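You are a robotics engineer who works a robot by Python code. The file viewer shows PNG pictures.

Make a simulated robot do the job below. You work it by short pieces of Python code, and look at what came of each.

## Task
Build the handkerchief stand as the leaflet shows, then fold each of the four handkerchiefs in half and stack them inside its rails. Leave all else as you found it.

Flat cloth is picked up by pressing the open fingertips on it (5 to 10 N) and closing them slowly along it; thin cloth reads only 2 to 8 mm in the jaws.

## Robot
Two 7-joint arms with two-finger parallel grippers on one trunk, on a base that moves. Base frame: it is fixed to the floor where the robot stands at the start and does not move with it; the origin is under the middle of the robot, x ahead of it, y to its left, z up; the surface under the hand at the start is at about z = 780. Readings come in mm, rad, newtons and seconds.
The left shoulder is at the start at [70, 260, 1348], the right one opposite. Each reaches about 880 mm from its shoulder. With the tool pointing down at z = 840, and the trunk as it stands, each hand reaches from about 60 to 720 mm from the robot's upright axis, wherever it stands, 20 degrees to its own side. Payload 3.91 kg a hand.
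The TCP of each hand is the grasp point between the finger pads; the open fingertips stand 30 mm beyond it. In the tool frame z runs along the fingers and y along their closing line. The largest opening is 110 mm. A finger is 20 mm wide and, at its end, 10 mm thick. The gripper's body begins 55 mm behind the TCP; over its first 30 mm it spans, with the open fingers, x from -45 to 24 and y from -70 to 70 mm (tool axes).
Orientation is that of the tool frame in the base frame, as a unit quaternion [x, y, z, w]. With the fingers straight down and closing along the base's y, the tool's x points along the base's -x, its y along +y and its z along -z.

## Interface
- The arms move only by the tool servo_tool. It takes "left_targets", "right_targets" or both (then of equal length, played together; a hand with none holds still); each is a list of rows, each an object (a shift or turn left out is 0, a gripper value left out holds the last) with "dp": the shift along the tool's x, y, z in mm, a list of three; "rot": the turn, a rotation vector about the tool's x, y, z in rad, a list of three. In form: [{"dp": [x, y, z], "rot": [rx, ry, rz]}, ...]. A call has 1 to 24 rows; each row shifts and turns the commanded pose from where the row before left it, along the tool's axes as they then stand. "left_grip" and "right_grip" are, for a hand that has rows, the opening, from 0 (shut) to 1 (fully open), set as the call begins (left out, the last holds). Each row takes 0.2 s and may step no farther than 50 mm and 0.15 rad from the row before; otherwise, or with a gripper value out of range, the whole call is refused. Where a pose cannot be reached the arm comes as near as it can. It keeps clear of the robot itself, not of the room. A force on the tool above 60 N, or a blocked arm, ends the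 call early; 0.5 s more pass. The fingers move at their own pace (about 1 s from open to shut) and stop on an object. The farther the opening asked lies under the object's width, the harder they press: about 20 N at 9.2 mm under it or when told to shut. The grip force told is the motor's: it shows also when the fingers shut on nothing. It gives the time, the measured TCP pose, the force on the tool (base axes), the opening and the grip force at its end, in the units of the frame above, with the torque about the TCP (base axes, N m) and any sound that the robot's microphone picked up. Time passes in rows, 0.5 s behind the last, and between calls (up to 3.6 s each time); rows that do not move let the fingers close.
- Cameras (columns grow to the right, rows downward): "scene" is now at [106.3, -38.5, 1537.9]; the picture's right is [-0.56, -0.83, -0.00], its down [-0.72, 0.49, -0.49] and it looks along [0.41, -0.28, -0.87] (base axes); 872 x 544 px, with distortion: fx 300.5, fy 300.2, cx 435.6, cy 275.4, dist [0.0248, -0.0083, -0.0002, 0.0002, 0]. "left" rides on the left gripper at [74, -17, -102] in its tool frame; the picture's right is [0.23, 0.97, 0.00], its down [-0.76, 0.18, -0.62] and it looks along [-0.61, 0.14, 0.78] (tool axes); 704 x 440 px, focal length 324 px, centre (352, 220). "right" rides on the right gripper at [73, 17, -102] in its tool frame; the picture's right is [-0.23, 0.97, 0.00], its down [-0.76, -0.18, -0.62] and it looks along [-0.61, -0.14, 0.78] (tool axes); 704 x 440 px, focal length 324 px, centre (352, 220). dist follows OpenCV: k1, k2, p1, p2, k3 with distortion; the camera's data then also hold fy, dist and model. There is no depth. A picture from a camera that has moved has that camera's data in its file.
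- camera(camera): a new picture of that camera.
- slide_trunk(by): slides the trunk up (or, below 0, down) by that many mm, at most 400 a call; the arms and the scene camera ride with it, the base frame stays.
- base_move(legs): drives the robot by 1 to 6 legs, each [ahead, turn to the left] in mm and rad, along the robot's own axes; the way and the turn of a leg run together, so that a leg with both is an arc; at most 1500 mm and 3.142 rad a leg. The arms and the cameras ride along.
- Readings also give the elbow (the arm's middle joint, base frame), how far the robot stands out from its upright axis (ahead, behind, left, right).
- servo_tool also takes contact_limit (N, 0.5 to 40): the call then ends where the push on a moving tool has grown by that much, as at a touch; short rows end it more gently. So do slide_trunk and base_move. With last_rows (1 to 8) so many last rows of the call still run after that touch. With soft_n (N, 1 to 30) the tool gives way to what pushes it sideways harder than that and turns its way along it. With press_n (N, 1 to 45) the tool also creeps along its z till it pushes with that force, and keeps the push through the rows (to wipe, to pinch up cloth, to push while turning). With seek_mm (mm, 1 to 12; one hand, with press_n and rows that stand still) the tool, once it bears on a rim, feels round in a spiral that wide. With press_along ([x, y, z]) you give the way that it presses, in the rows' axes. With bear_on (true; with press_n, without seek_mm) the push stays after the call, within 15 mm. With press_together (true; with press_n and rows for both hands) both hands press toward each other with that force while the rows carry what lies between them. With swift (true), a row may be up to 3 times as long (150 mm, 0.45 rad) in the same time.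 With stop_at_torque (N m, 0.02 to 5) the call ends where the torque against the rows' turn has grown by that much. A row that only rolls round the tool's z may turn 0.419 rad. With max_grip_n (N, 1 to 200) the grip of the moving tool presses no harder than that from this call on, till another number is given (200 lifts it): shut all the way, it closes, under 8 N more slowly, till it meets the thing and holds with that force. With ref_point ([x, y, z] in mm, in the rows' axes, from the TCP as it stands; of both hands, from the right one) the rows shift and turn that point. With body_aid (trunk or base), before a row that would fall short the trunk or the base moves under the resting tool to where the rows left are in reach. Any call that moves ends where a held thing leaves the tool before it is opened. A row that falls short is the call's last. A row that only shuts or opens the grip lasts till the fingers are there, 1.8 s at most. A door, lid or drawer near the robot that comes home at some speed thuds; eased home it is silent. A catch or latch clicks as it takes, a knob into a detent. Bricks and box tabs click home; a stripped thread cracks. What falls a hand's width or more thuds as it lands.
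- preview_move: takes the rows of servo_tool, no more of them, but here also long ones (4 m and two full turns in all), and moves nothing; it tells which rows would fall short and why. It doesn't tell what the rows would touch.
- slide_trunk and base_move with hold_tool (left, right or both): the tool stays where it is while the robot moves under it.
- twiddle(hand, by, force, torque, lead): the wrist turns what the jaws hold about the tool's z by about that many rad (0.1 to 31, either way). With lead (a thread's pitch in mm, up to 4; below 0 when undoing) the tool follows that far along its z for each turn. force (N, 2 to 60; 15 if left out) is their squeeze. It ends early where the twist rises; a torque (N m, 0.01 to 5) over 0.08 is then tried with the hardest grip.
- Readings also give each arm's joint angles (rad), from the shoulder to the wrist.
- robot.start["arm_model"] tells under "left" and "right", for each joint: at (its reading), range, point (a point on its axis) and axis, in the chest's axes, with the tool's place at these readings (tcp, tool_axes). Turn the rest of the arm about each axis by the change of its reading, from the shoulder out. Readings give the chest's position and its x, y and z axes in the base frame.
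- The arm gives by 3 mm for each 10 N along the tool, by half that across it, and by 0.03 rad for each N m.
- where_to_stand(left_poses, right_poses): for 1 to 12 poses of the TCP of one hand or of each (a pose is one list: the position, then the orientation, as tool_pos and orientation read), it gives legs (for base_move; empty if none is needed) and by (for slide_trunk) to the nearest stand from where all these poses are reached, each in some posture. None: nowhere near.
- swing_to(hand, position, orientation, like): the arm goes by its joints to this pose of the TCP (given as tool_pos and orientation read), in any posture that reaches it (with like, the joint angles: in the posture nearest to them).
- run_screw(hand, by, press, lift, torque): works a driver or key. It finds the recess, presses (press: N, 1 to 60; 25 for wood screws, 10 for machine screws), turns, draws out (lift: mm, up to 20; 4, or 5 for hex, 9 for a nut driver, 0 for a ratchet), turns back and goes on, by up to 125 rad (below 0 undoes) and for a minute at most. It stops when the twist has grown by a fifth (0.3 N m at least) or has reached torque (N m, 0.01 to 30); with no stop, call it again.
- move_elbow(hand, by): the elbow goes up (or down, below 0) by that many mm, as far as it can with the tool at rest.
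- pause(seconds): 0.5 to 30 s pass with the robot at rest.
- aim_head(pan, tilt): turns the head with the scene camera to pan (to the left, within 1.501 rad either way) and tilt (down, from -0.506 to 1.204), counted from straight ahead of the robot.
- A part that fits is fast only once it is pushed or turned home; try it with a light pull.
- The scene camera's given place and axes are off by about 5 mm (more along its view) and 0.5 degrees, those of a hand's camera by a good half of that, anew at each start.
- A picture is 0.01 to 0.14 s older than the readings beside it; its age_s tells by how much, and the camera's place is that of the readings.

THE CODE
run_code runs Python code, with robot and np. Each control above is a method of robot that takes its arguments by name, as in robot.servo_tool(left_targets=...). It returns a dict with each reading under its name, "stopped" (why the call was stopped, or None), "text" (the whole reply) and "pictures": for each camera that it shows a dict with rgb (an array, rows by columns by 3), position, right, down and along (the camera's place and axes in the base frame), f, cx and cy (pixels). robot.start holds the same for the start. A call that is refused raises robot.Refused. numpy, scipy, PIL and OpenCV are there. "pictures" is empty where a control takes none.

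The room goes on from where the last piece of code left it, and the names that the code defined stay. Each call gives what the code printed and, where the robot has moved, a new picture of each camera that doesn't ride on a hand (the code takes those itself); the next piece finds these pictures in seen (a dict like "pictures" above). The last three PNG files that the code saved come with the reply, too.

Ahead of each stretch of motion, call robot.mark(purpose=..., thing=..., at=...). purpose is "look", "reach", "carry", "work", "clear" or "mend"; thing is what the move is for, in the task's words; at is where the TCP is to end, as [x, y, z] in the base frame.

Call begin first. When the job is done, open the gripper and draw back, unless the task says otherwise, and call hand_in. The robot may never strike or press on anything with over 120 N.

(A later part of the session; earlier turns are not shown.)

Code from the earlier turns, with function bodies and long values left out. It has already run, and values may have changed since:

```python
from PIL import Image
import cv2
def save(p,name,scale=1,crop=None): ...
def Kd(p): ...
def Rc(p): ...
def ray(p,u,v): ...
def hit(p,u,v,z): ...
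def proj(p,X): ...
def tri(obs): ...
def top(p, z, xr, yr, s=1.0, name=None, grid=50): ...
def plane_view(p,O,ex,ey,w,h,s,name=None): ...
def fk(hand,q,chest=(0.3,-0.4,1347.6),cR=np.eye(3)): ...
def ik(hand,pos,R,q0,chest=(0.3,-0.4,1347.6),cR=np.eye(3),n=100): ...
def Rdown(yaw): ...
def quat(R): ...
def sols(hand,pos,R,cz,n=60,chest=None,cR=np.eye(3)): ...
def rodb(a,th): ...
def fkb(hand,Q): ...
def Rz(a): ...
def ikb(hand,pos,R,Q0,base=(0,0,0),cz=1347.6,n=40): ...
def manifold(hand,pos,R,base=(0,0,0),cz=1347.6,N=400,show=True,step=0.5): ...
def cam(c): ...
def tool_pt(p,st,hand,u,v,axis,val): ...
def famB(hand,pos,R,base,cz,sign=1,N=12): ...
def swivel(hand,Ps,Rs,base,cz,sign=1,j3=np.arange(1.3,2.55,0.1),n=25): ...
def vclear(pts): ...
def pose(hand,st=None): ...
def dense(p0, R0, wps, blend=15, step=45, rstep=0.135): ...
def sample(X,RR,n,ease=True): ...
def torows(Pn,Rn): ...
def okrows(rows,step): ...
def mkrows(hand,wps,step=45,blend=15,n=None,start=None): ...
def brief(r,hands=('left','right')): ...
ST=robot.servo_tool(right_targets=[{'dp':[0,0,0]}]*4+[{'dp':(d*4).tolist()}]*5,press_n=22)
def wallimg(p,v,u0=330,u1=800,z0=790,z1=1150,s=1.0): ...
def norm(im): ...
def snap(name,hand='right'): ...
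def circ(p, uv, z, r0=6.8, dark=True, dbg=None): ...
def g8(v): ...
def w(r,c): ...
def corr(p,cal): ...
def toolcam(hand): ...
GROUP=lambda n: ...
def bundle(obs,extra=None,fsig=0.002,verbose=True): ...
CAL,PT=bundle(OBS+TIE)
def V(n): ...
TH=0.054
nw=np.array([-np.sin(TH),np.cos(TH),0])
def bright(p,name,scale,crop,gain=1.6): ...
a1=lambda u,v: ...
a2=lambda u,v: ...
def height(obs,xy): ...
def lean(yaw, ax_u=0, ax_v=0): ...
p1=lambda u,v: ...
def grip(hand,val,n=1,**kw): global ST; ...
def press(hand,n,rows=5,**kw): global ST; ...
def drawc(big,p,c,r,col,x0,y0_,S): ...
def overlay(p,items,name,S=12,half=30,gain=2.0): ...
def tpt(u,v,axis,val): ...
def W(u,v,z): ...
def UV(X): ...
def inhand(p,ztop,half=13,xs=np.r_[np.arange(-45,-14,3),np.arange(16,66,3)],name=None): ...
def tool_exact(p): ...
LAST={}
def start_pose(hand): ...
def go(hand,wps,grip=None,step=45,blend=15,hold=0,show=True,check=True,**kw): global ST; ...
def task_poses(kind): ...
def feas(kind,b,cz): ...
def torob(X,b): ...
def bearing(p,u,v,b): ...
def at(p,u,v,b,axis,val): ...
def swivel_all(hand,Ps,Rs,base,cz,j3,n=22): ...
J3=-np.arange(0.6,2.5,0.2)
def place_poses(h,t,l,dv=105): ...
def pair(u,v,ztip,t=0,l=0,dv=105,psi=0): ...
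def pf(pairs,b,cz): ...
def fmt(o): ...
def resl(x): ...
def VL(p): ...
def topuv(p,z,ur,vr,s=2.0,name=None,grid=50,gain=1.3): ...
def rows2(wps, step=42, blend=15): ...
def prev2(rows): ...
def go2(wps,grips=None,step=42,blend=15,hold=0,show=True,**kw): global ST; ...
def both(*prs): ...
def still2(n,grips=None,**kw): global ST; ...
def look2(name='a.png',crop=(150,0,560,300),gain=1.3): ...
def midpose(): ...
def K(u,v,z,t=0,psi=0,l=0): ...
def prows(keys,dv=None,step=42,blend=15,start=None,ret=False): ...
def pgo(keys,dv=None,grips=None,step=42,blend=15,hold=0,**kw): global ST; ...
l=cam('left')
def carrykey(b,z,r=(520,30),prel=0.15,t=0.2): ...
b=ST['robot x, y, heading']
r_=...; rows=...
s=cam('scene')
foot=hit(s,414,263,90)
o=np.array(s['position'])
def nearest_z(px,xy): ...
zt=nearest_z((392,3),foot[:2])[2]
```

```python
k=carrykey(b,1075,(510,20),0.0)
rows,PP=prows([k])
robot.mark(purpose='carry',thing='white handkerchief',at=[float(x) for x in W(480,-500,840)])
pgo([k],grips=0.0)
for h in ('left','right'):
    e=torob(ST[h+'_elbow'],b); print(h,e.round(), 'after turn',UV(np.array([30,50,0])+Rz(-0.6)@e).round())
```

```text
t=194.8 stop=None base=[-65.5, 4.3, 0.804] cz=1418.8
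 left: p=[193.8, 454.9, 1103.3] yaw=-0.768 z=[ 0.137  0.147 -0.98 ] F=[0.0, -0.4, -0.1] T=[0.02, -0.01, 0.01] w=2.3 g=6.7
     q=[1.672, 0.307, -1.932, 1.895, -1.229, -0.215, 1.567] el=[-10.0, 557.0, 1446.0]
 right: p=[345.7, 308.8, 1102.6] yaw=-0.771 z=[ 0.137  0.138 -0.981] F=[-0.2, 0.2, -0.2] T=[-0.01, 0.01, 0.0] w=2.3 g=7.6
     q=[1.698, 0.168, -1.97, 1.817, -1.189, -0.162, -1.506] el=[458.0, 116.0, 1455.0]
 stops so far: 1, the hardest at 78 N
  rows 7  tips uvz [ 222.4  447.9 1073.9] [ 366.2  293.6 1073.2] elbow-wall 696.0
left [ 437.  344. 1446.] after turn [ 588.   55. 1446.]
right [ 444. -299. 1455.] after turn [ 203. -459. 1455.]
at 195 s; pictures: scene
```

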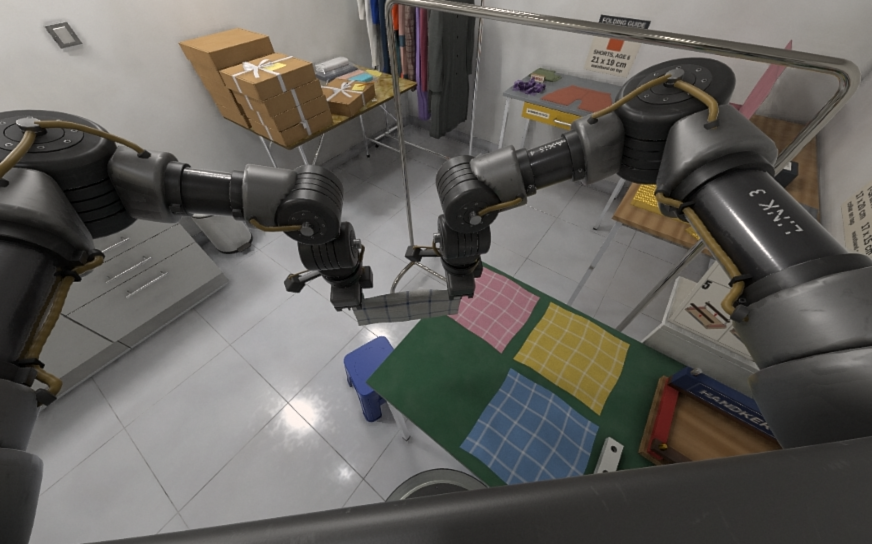

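```python
r=robot.base_move(legs=[[108,-0.716],[0,-0.688]]); ST=r; LAST.clear(); brief(r)
assert not r['stopped']
r=robot.slide_trunk(by=-75); ST=r; brief(r)
print('tips',*[UV(pose(h)[0]+30*pose(h)[1][:,2]).round(1) for h in ('left','right')],'elbow-wall',(np.array(ST['right_elbow'])@nw+605).round())
l=cam('left'); r_=cam('right')
Image.fromarray(np.clip(np.hstack([l['rgb'],r_['rgb']])*1.3,0,255).astype(np.uint8)).save('w2.png')
```

```text
t=199.8 stop=None base=[31.7, 45.6, -0.581] cz=1418.7
 left: p=[527.3, -122.2, 1103.2] yaw=-2.157 z=[ 0.168 -0.107 -0.98 ] F=[-0.5, -1.0, 0.3] T=[0.04, 0.01, 0.02] w=2.3 g=7.4
     q=[1.672, 0.309, -1.93, 1.897, -1.23, -0.213, 1.566] el=[590.0, 96.0, 1445.0]
 right: p=[411.5, -298.3, 1102.4] yaw=-2.161 z=[ 0.16  -0.109 -0.981] F=[0.6, 0.6, 0.1] T=[0.04, 0.04, 0.0] w=2.3 g=7.6
     q=[1.698, 0.169, -1.969, 1.817, -1.19, -0.164, -1.506] el=[242.0, -445.0, 1455.0]
 stops so far: 1, the hardest at 78 N
t=201.3 stop=None base=[31.7, 45.6, -0.579] cz=1345.1
 left: p=[526.7, -123.2, 1028.5] yaw=-2.157 z=[ 0.169 -0.106 -0.98 ] F=[-0.1, -0.8, -0.1] T=[0.04, 0.04, 0.0] w=2.3 g=6.9
     q=[1.667, 0.307, -1.927, 1.894, -1.234, -0.216, 1.564] el=[590.0, 96.0, 1370.0]
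 right: p=[411.5, -299.3, 1027.6] yaw=-2.158 z=[ 0.16  -0.109 -0.981] F=[0.2, 0.5, 0.0] T=[0.01, 0.0, 0.01] w=2.3 g=7.3
     q=[1.695, 0.168, -1.97, 1.813, -1.19, -0.166, -1.508] el=[243.0, -444.0, 1380.0]
 stops so far: 1, the hardest at 78 N
tips [ 524.2 -154.9  999.1] [ 399.4 -324.6  998.2] elbow-wall 149.0
at 201 s; pictures: scene, w2.png
```

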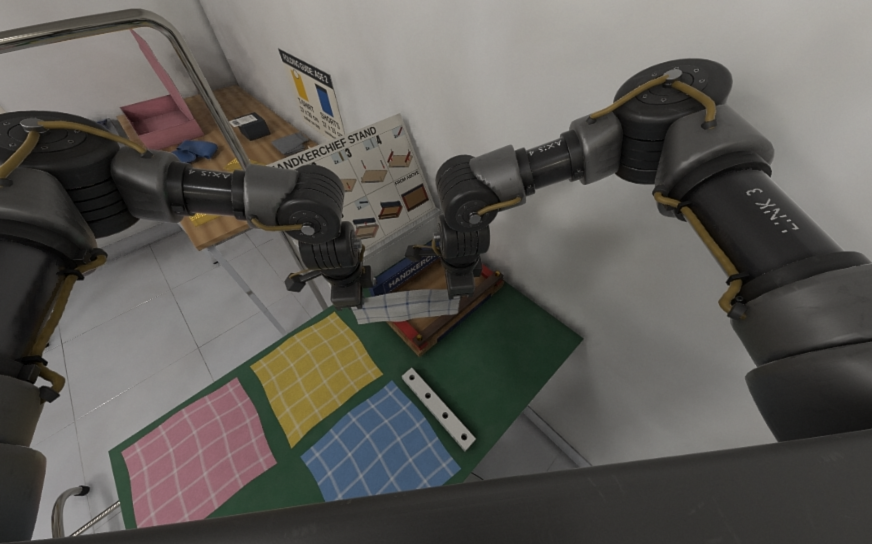

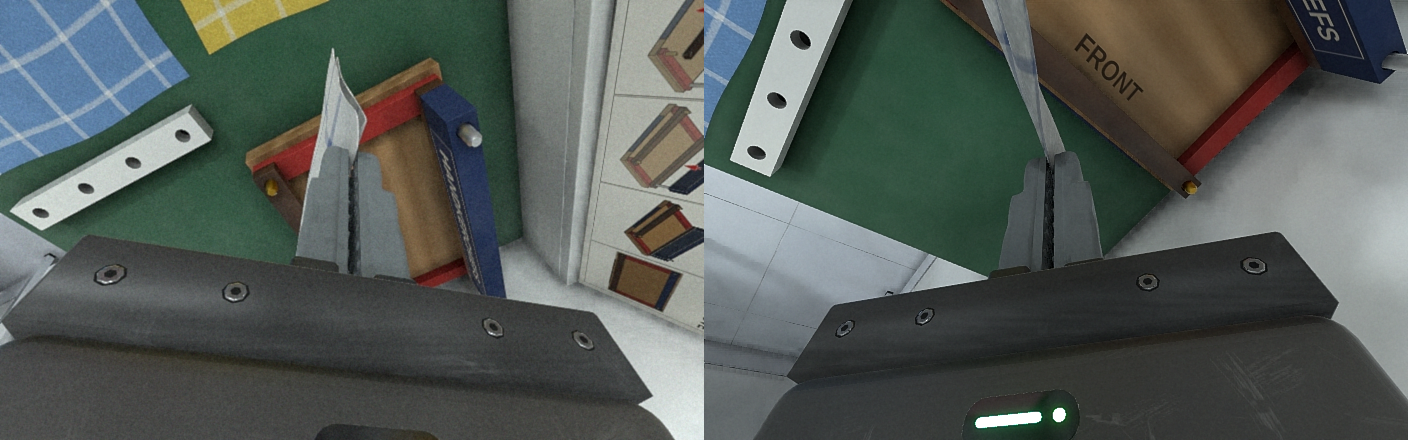

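```python
L=VL(l); Rr=corr(r_,CAL)
def overlay(p,name=None,gain=1.4,s=2):
    im=np.clip(cv2.resize(p['rgb'],None,fx=s,fy=s,interpolation=cv2.INTER_CUBIC)*gain,0,255).astype(np.uint8)
    def P(u,v,z): return tuple(int(round(x*s+ (s-1)/2)) for x in proj(p,W(u,v,z)))
    for u,z in ((431.6,849),(615.3,917)):
        for v in (-240,-550): cv2.circle(im,P(u,v,z),3,(0,255,0),-1)
    c=[(444.5,-537),(444.5,-253),(602,-253),(602,-537)]
    for i in range(4): cv2.line(im,P(*c[i],804),P(*c[(i+1)%4],804),(255,255,0),1)
    if name: Image.fromarray(im).save(name)
    return im
overlay(L,'o1.png'); overlay(Rr,'o2.png')
b=ST['robot x, y, heading']
keys=[K(525,-395,975,0.42),K(588,-395,920,0.45),K(535,-395,860,0.45),K(480,-395,812,0.45)]
rows,PP=prows(keys,step=30,blend=10); print(len(rows['left']),prev2(rows))
for h in ('left','right'):
    mg,Q,pts=swivel_all(h,PP[h][0],PP[h][1],b,1345,J3); print('  ',h,fmt(mg.max(1)))
```

```text
Traceback (most recent call last):
  File "code96", line 11, in <module>
    overlay(L,'o1.png'); overlay(Rr,'o2.png')
    ~~~~~~~^^^^^^^^^^^^
  File "code96", line 6, in overlay
    for v in (-240,-550): cv2.circle(im,P(u,v,z),3,(0,255,0),-1)
                                        ~^^^^^^^
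  File "code96", line 4, in P
    def P(u,v,z): return tuple(int(round(x*s+ (s-1)/2)) for x in proj(p,W(u,v,z)))
                         ~~~~~^^^^^^^^^^^^^^^^^^^^^^^^^^^^^^^^^^^^^^^^^^^^^^^^^^^^
  File "code96", line 4, in <genexpr>
    def P(u,v,z): return tuple(int(round(x*s+ (s-1)/2)) for x in proj(p,W(u,v,z)))
                                   ~~~~~^^^^^^^^^^^^^^
TypeError: type numpy.ndarray doesn't define __round__ method
at 201 s; pictures: none, as the robot has not moved
```

```python
def overlay(p,name=None,gain=1.4,s=2):
    im=np.clip(cv2.resize(p['rgb'],None,fx=s,fy=s,interpolation=cv2.INTER_CUBIC)*gain,0,255).astype(np.uint8)
    def P(u,v,z): return tuple(int(round(float(x)*s+ (s-1)/2)) for x in np.ravel(proj(p,W(u,v,z)))[:2])
    for u,z in ((431.6,849),(615.3,917)):
        for v in (-240,-550): cv2.circle(im,P(u,v,z),3,(0,255,0),-1)
    c=[(444.5,-537),(444.5,-253),(602,-253),(602,-537)]
    for i in range(4): cv2.line(im,P(*c[i],804),P(*c[(i+1)%4],804),(255,255,0),1)
    if name: Image.fromarray(im).save(name)
    return im
overlay(L,'o1.png'); overlay(Rr,'o2.png')
b=ST['robot x, y, heading']
keys=[K(525,-395,975,0.42),K(588,-395,920,0.45),K(535,-395,860,0.45),K(480,-395,812,0.45)]
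rows,PP=prows(keys,step=30,blend=10); print(len(rows['left']),prev2(rows))
for h in ('left','right'):
    mg,Q,pts=swivel_all(h,PP[h][0],PP[h][1],b,1345,J3); print('  ',h,fmt(mg.max(1)))
```

```text
17 every row is in reach
   left  0.37  0.37  0.37  0.37  0.37  0.35  0.29  0.22  0.16  0.16  0.18  0.26  0.20  0.27  0.24  0.25  0.25  0.25
   right  0.37  0.37  0.37  0.42  0.48  0.54  0.57  0.57  0.57  0.60  0.56  0.45  0.49  0.56  0.62  0.68  0.73  0.75
at 202 s; pictures: scene, o1.png, o2.png
```

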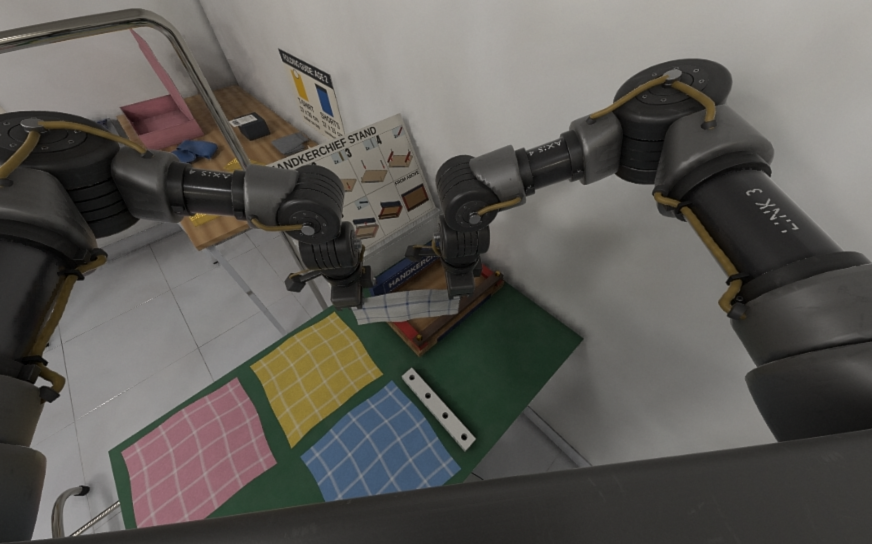

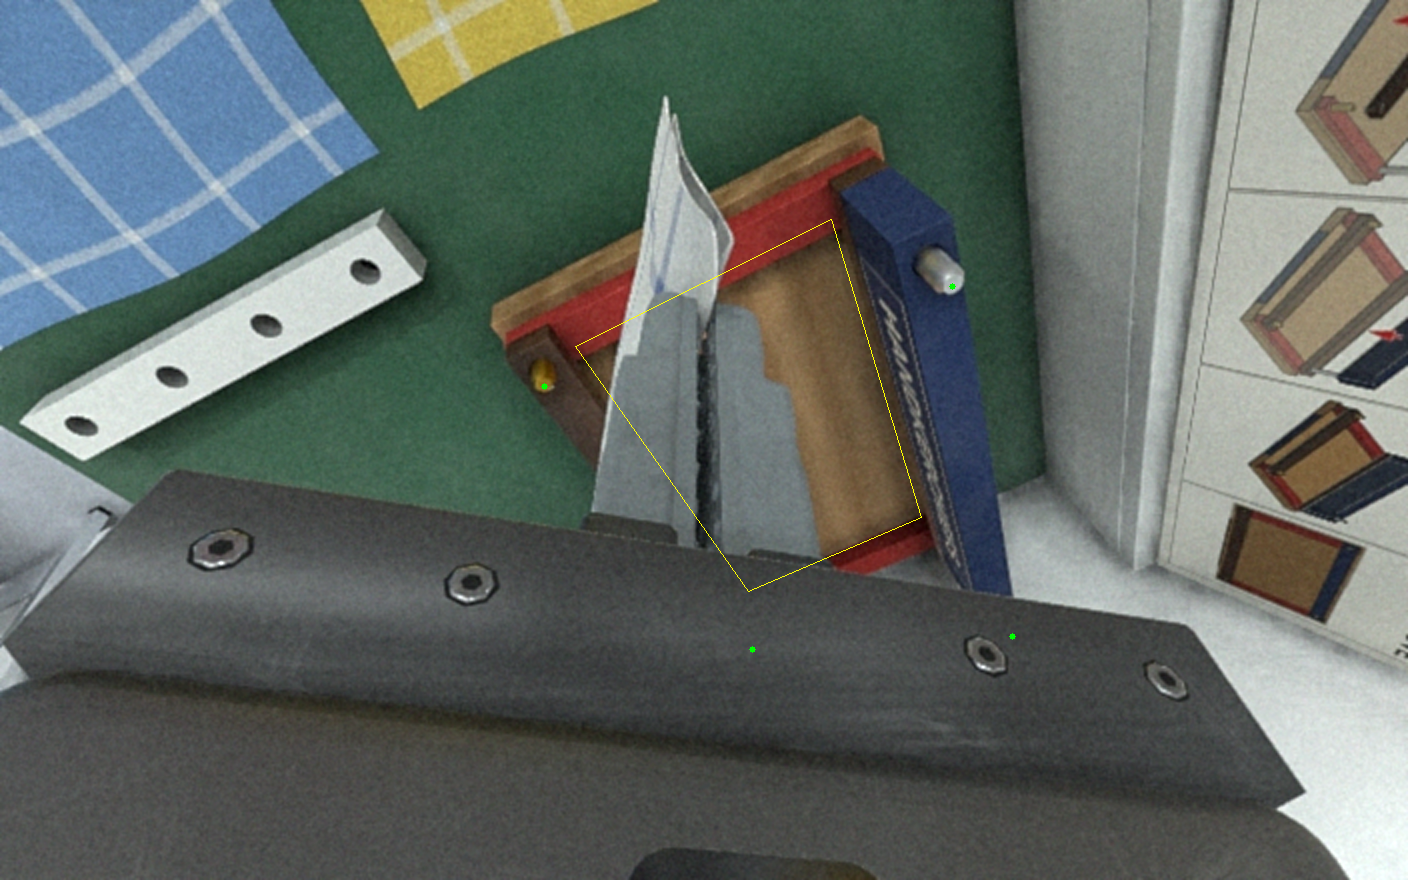

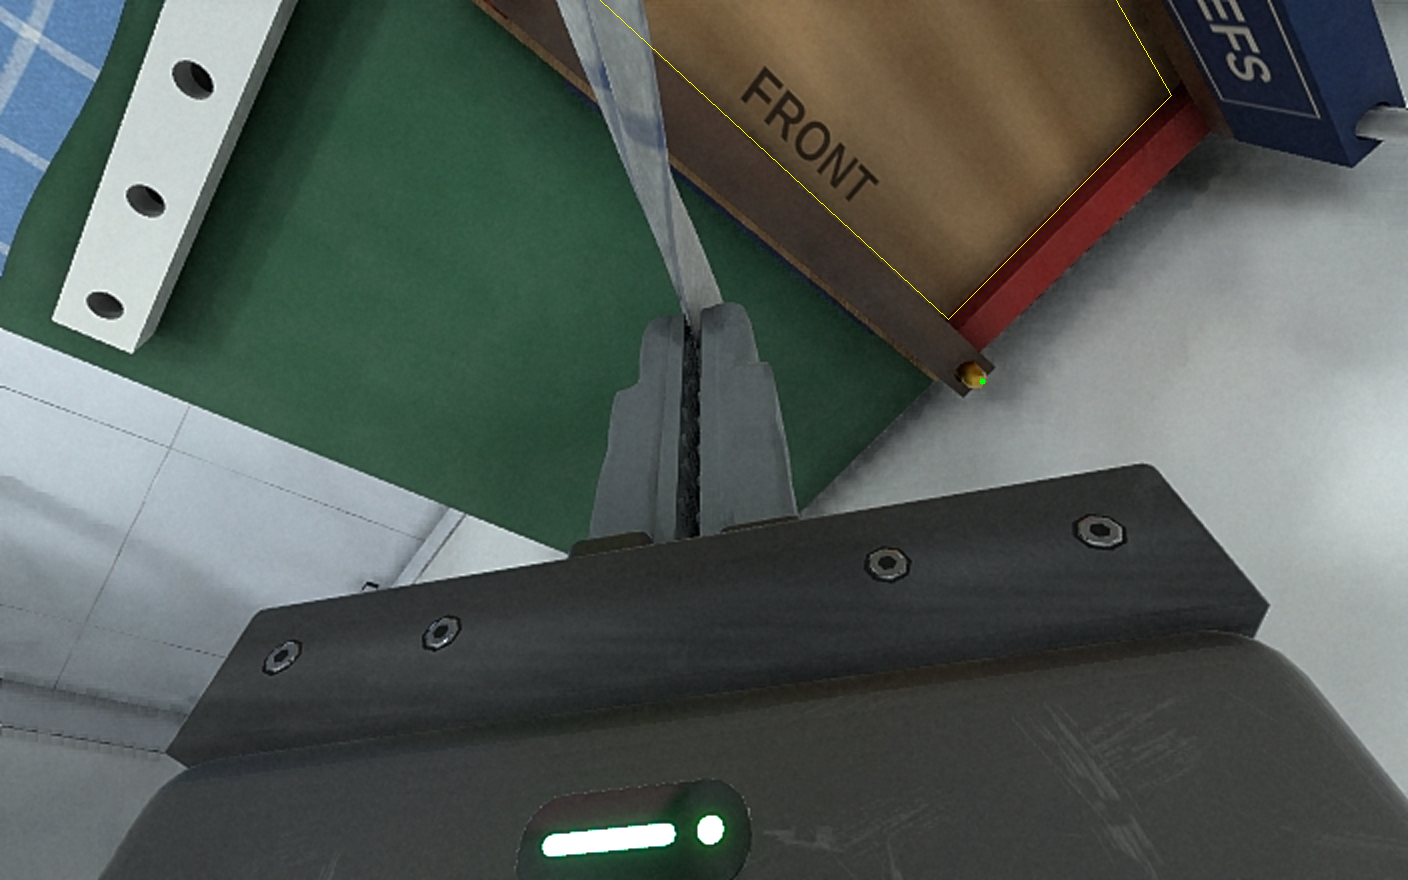

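```python
# hanging length from the left camera's view of the lower corner
pl,Rl=pose('left'); d=ray(L,332.5,48.5); o=np.array(L['position']); tip=pl+30*Rl[:,2]
for off in (15,21,27):
    t=(off-(o-tip)@Rl[:,0])/(d@Rl[:,0]); X=o+t*d; print(off,'below tip',(tip[2]-X[2]).round(1),'ahead',((X-tip)@np.cross(Rl[:,0],[0,0,1])).round(1))
robot.mark(purpose='carry',thing='white handkerchief',at=[float(x) for x in pair(486,-395,812,0.42)['right'][0]])
pgo([K(530,-395,980,0.42),K(584,-395,926,0.45)],step=32,blend=14)
l=cam('left'); r_=cam('right')
overlay(VL(l),'o1.png'); overlay(corr(r_,CAL),'o2.png');
```

```text
15 below tip 159.7 ahead 14.4
21 below tip 129.6 ahead 8.6
27 below tip 99.5 ahead 2.8
t=204.7 stop=None base=[31.7, 45.6, -0.579] cz=1343.7
 left: p=[586.0, -258.1, 952.7] yaw=-1.518 z=[ 0.43   0.02  -0.903] F=[0.3, -1.1, 0.2] T=[0.02, 0.05, 0.01] w=2.3 g=6.2
     q=[1.485, -0.187, -2.094, 0.97, -1.223, -0.222, 1.868] el=[485.0, -55.0, 1297.1]
 right: p=[597.1, -468.5, 952.9] yaw=-1.516 z=[ 0.434  0.022 -0.901] F=[0.2, 0.9, -0.4] T=[0.03, 0.03, -0.02] w=2.3 g=7.6
     q=[1.447, 0.047, -2.201, 0.632, -0.586, 0.326, -2.869] el=[264.0, -408.0, 1279.0]
 stops so far: 1, the hardest at 78 N
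  rows 11  tips uvz [ 584.1 -289.5  925.6] [ 584.  -500.1  925.9] elbow-wall 183.0
at 205 s; pictures: scene, o1.png, o2.png
```

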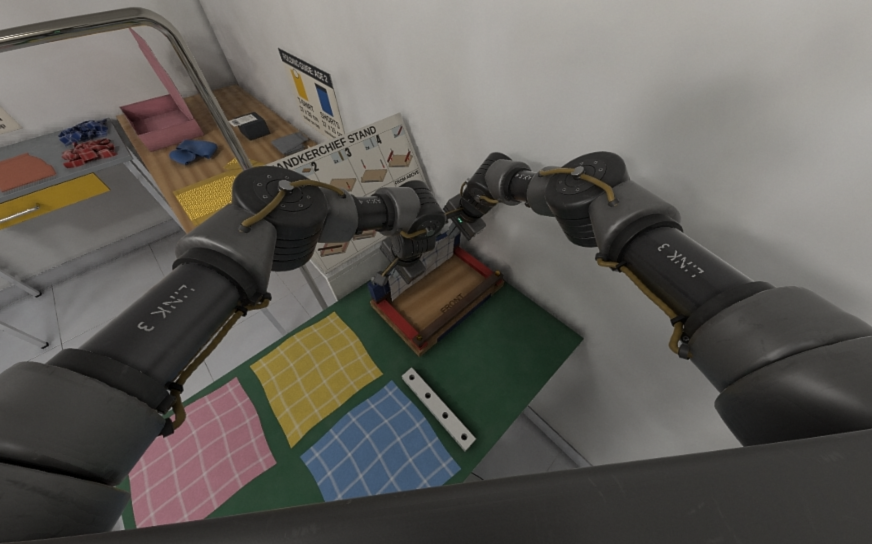

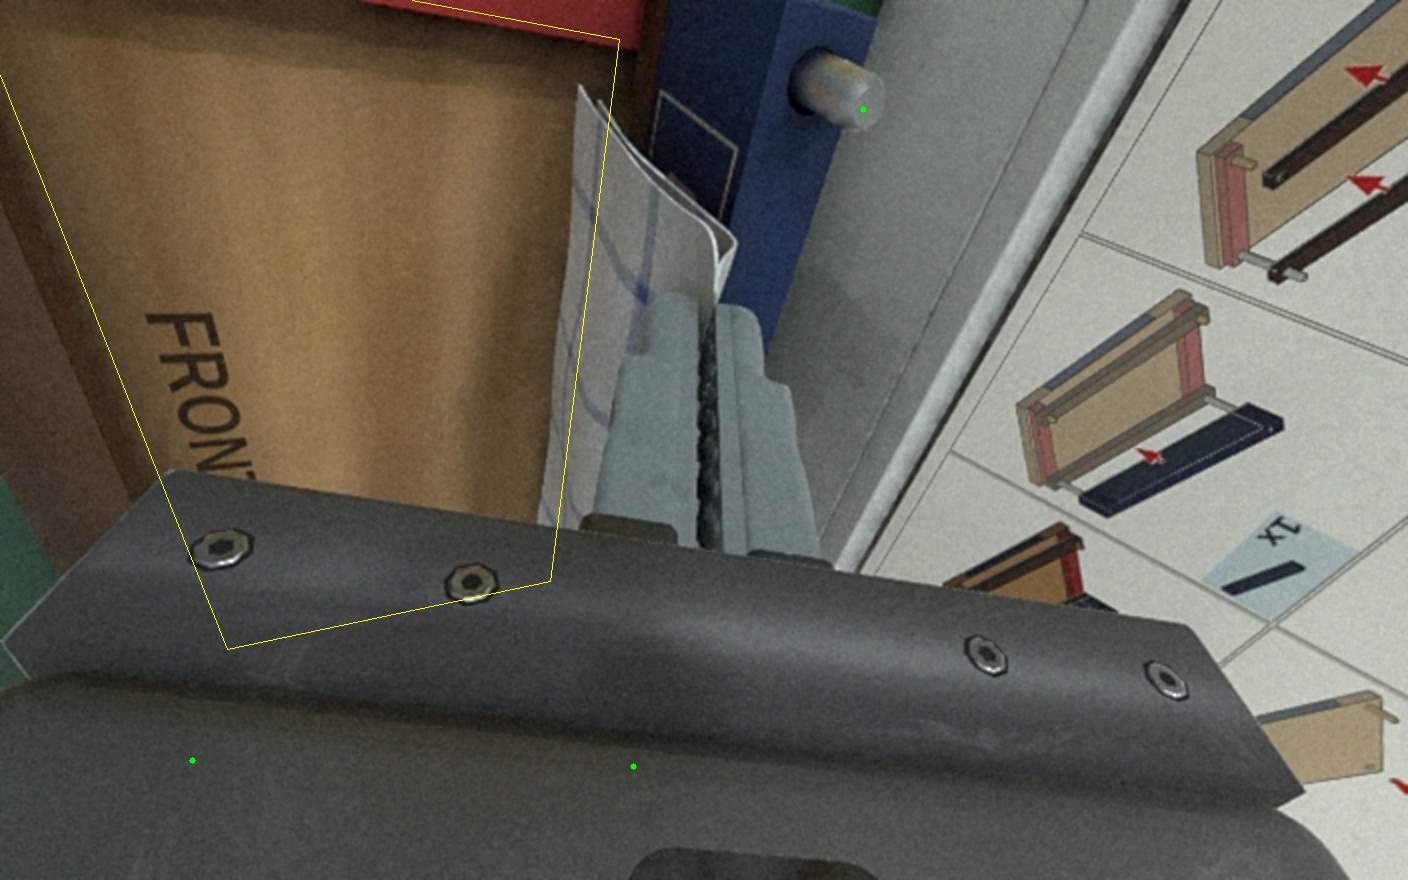

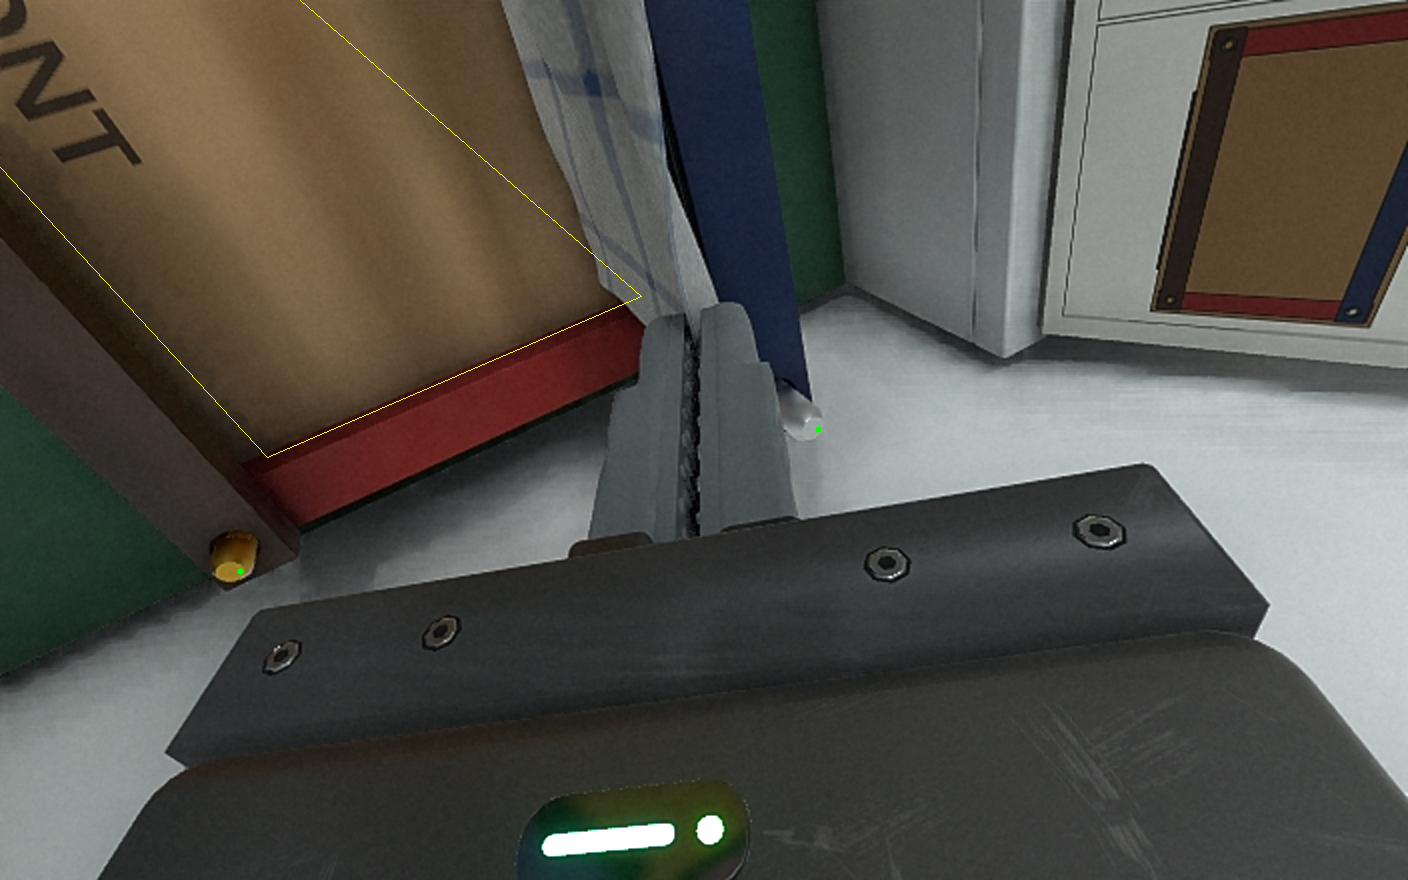

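```python
L=VL(l); pl,Rl=pose('left'); d=ray(L,290,42.5); o=np.array(L['position']); tip=pl+30*Rl[:,2]
for off in (18,21,24,27):
    t=(off-(o-tip)@Rl[:,0])/(d@Rl[:,0]); print(off,UV(o+t*d).round(1))
pgo([K(580,-395,908,0.45),K(486,-395,813,0.42)],step=20,blend=6)
l=cam('left'); r_=cam('right')
overlay(VL(l),'o1.png'); overlay(corr(r_,CAL),'o2.png');
```

```text
18 [ 595.9 -271.9  788. ]
21 [ 591.3 -268.9  801.9]
24 [ 586.7 -265.8  815.8]
27 [ 582.1 -262.8  829.8]
t=208.6 stop=None base=[31.7, 45.6, -0.579] cz=1343.5
 left: p=[488.8, -263.7, 841.5] yaw=-1.517 z=[ 0.408  0.018 -0.913] F=[0.6, -1.1, 0.2] T=[-0.04, 0.07, -0.03] w=2.3 g=7.3
     q=[1.208, -0.318, -2.072, 0.808, -1.182, -0.405, 1.876] el=[425.0, -72.0, 1205.0]
 right: p=[499.2, -474.4, 841.3] yaw=-1.516 z=[ 0.411  0.022 -0.911] F=[0.1, 1.5, -0.4] T=[0.02, 0.0, -0.01] w=2.3 g=7.1
     q=[1.312, 0.258, -2.204, 0.946, -0.429, 0.07, -2.894] el=[205.0, -464.0, 1231.0]
 stops so far: 1, the hardest at 78 N
  rows 9  tips uvz [ 486.1 -289.8  814.1] [ 485.2 -500.6  814. ] elbow-wall 131.0
at 209 s; pictures: scene, o1.png, o2.png
```

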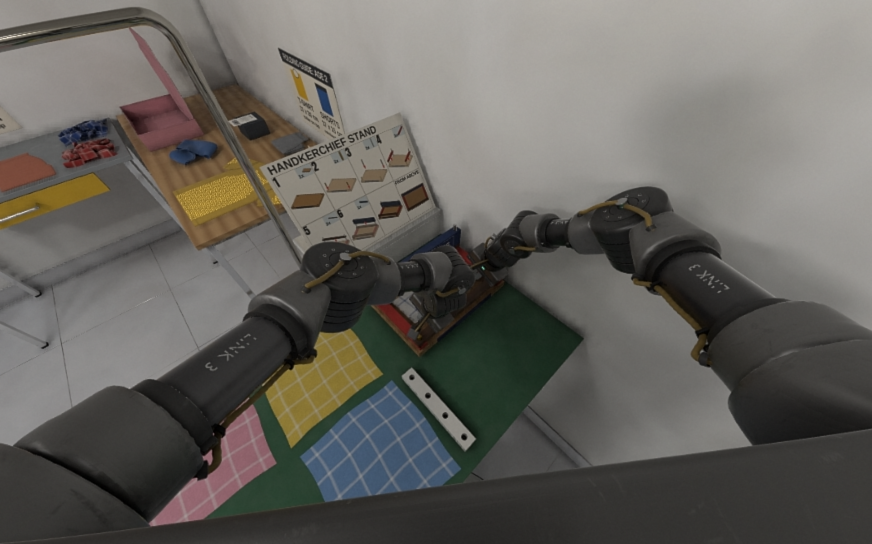

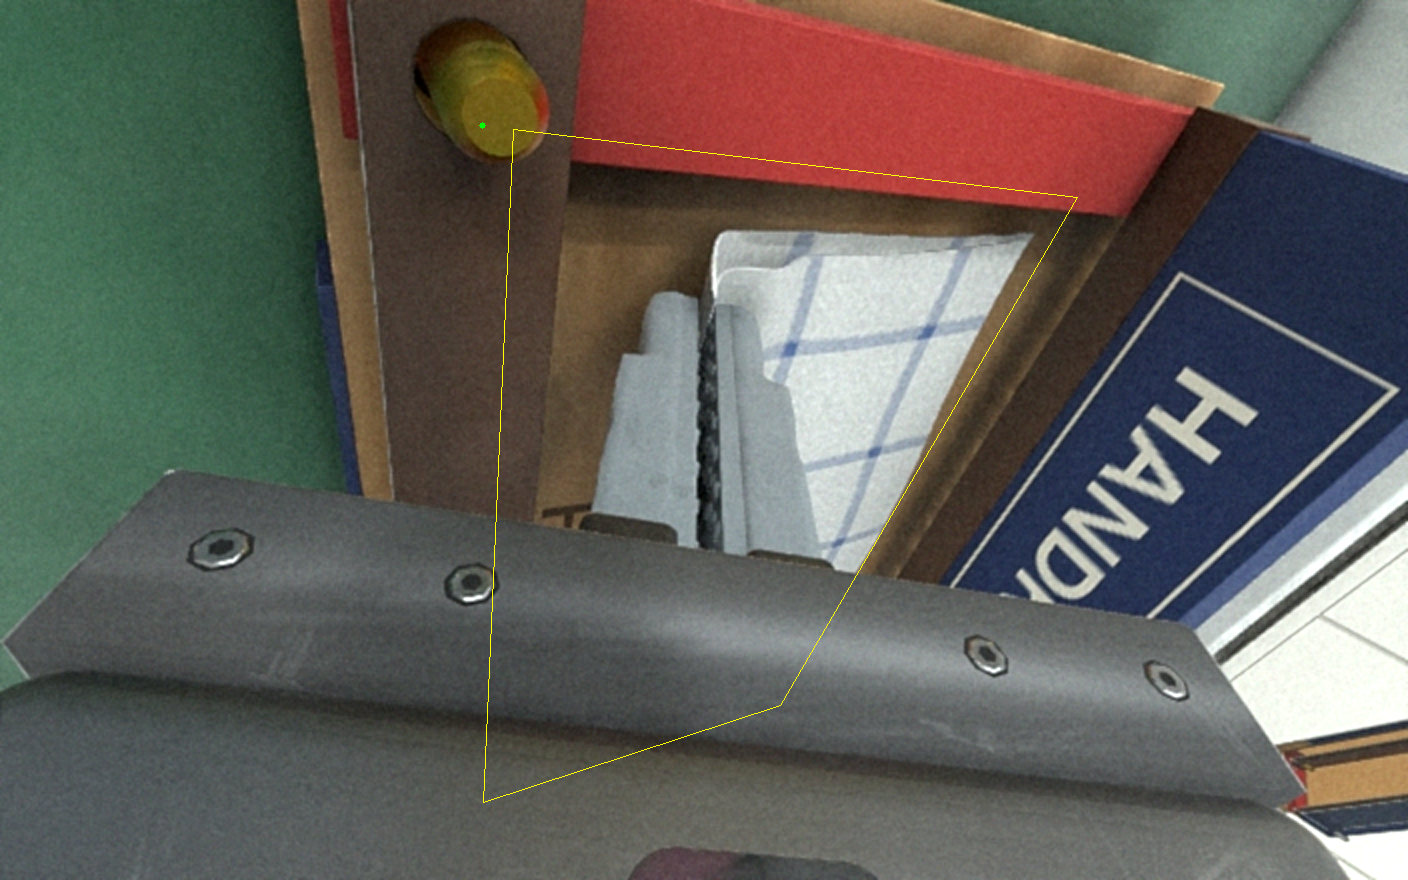

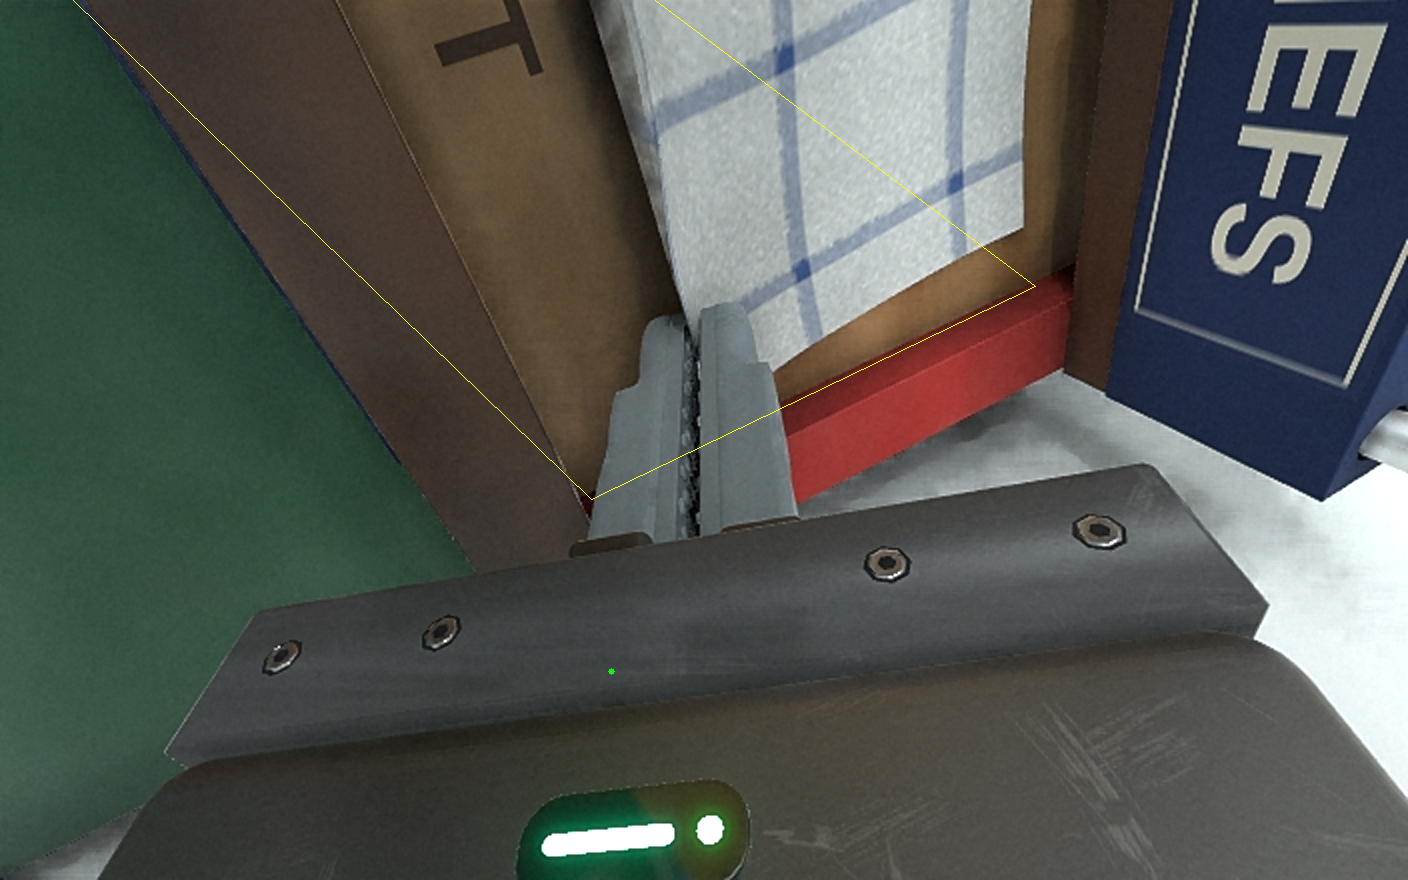

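```python
robot.mark(purpose='clear',thing='white handkerchief',at=[float(x) for x in pair(462,-395,920,0.35)['right'][0]])
still2(1,grips=0.165)
l=cam('left'); r_=cam('right')
Image.fromarray(np.clip(np.hstack([l['rgb'],r_['rgb']])*1.2,0,255).astype(np.uint8)).save('w2.png')
pgo([K(470,-395,850,0.42),K(462,-395,920,0.35)],step=30,blend=8)
l=cam('left'); r_=cam('right')
overlay(VL(l),'o1.png'); overlay(corr(r_,CAL),'o2.png');
```

```text
t=209.8 stop=None base=[31.7, 45.6, -0.579] cz=1343.6
 left: p=[488.9, -264.1, 840.9] yaw=-1.517 z=[ 0.408  0.018 -0.913] F=[0.8, -0.3, 0.1] T=[0.05, 0.1, 0.0] w=18.3 g=0.1
     q=[1.206, -0.321, -2.073, 0.801, -1.18, -0.403, 1.873] el=[424.0, -72.0, 1205.0]
 right: p=[499.9, -474.1, 841.1] yaw=-1.517 z=[ 0.408  0.029 -0.913] F=[0.2, -0.2, 0.0] T=[0.03, 0.02, 0.01] w=18.3 g=0.0
     q=[1.311, 0.251, -2.206, 0.93, -0.436, 0.087, -2.894] el=[206.0, -462.0, 1230.0]
 left_mean force: [0.67, -0.55, 0.06]
 right_mean force: [0.35, 0.24, -0.18]
 stops so far: 1, the hardest at 78 N
     uvz [ 473.9 -290.1  840.9] [ 473.6 -500.4  841.1]
t=211.3 stop=None base=[31.7, 45.6, -0.579] cz=1341.6
 left: p=[466.5, -265.9, 947.8] yaw=-1.512 z=[ 0.343  0.025 -0.939] F=[0.6, -0.4, 0.0] T=[0.05, 0.08, 0.01] w=18.3 g=0.1
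     q=[1.468, -0.272, -1.997, 1.171, -1.354, -0.237, 2.136] el=[459.0, -76.0, 1292.0]
 right: p=[477.9, -474.3, 947.9] yaw=-1.517 z=[ 0.344  0.014 -0.939] F=[0.3, 0.0, 0.4] T=[0.01, 0.06, 0.0] w=18.3 g=0.1
     q=[1.566, 0.37, -2.178, 1.292, -0.651, 0.03, -2.779] el=[188.0, -501.0, 1322.0]
 stops so far: 1, the hardest at 78 N
  rows 5  tips uvz [ 461.8 -290.5  919.6] [ 461.9 -499.6  919.7] elbow-wall 95.0
at 211 s; pictures: scene, w2.png, o1.png, o2.png
```

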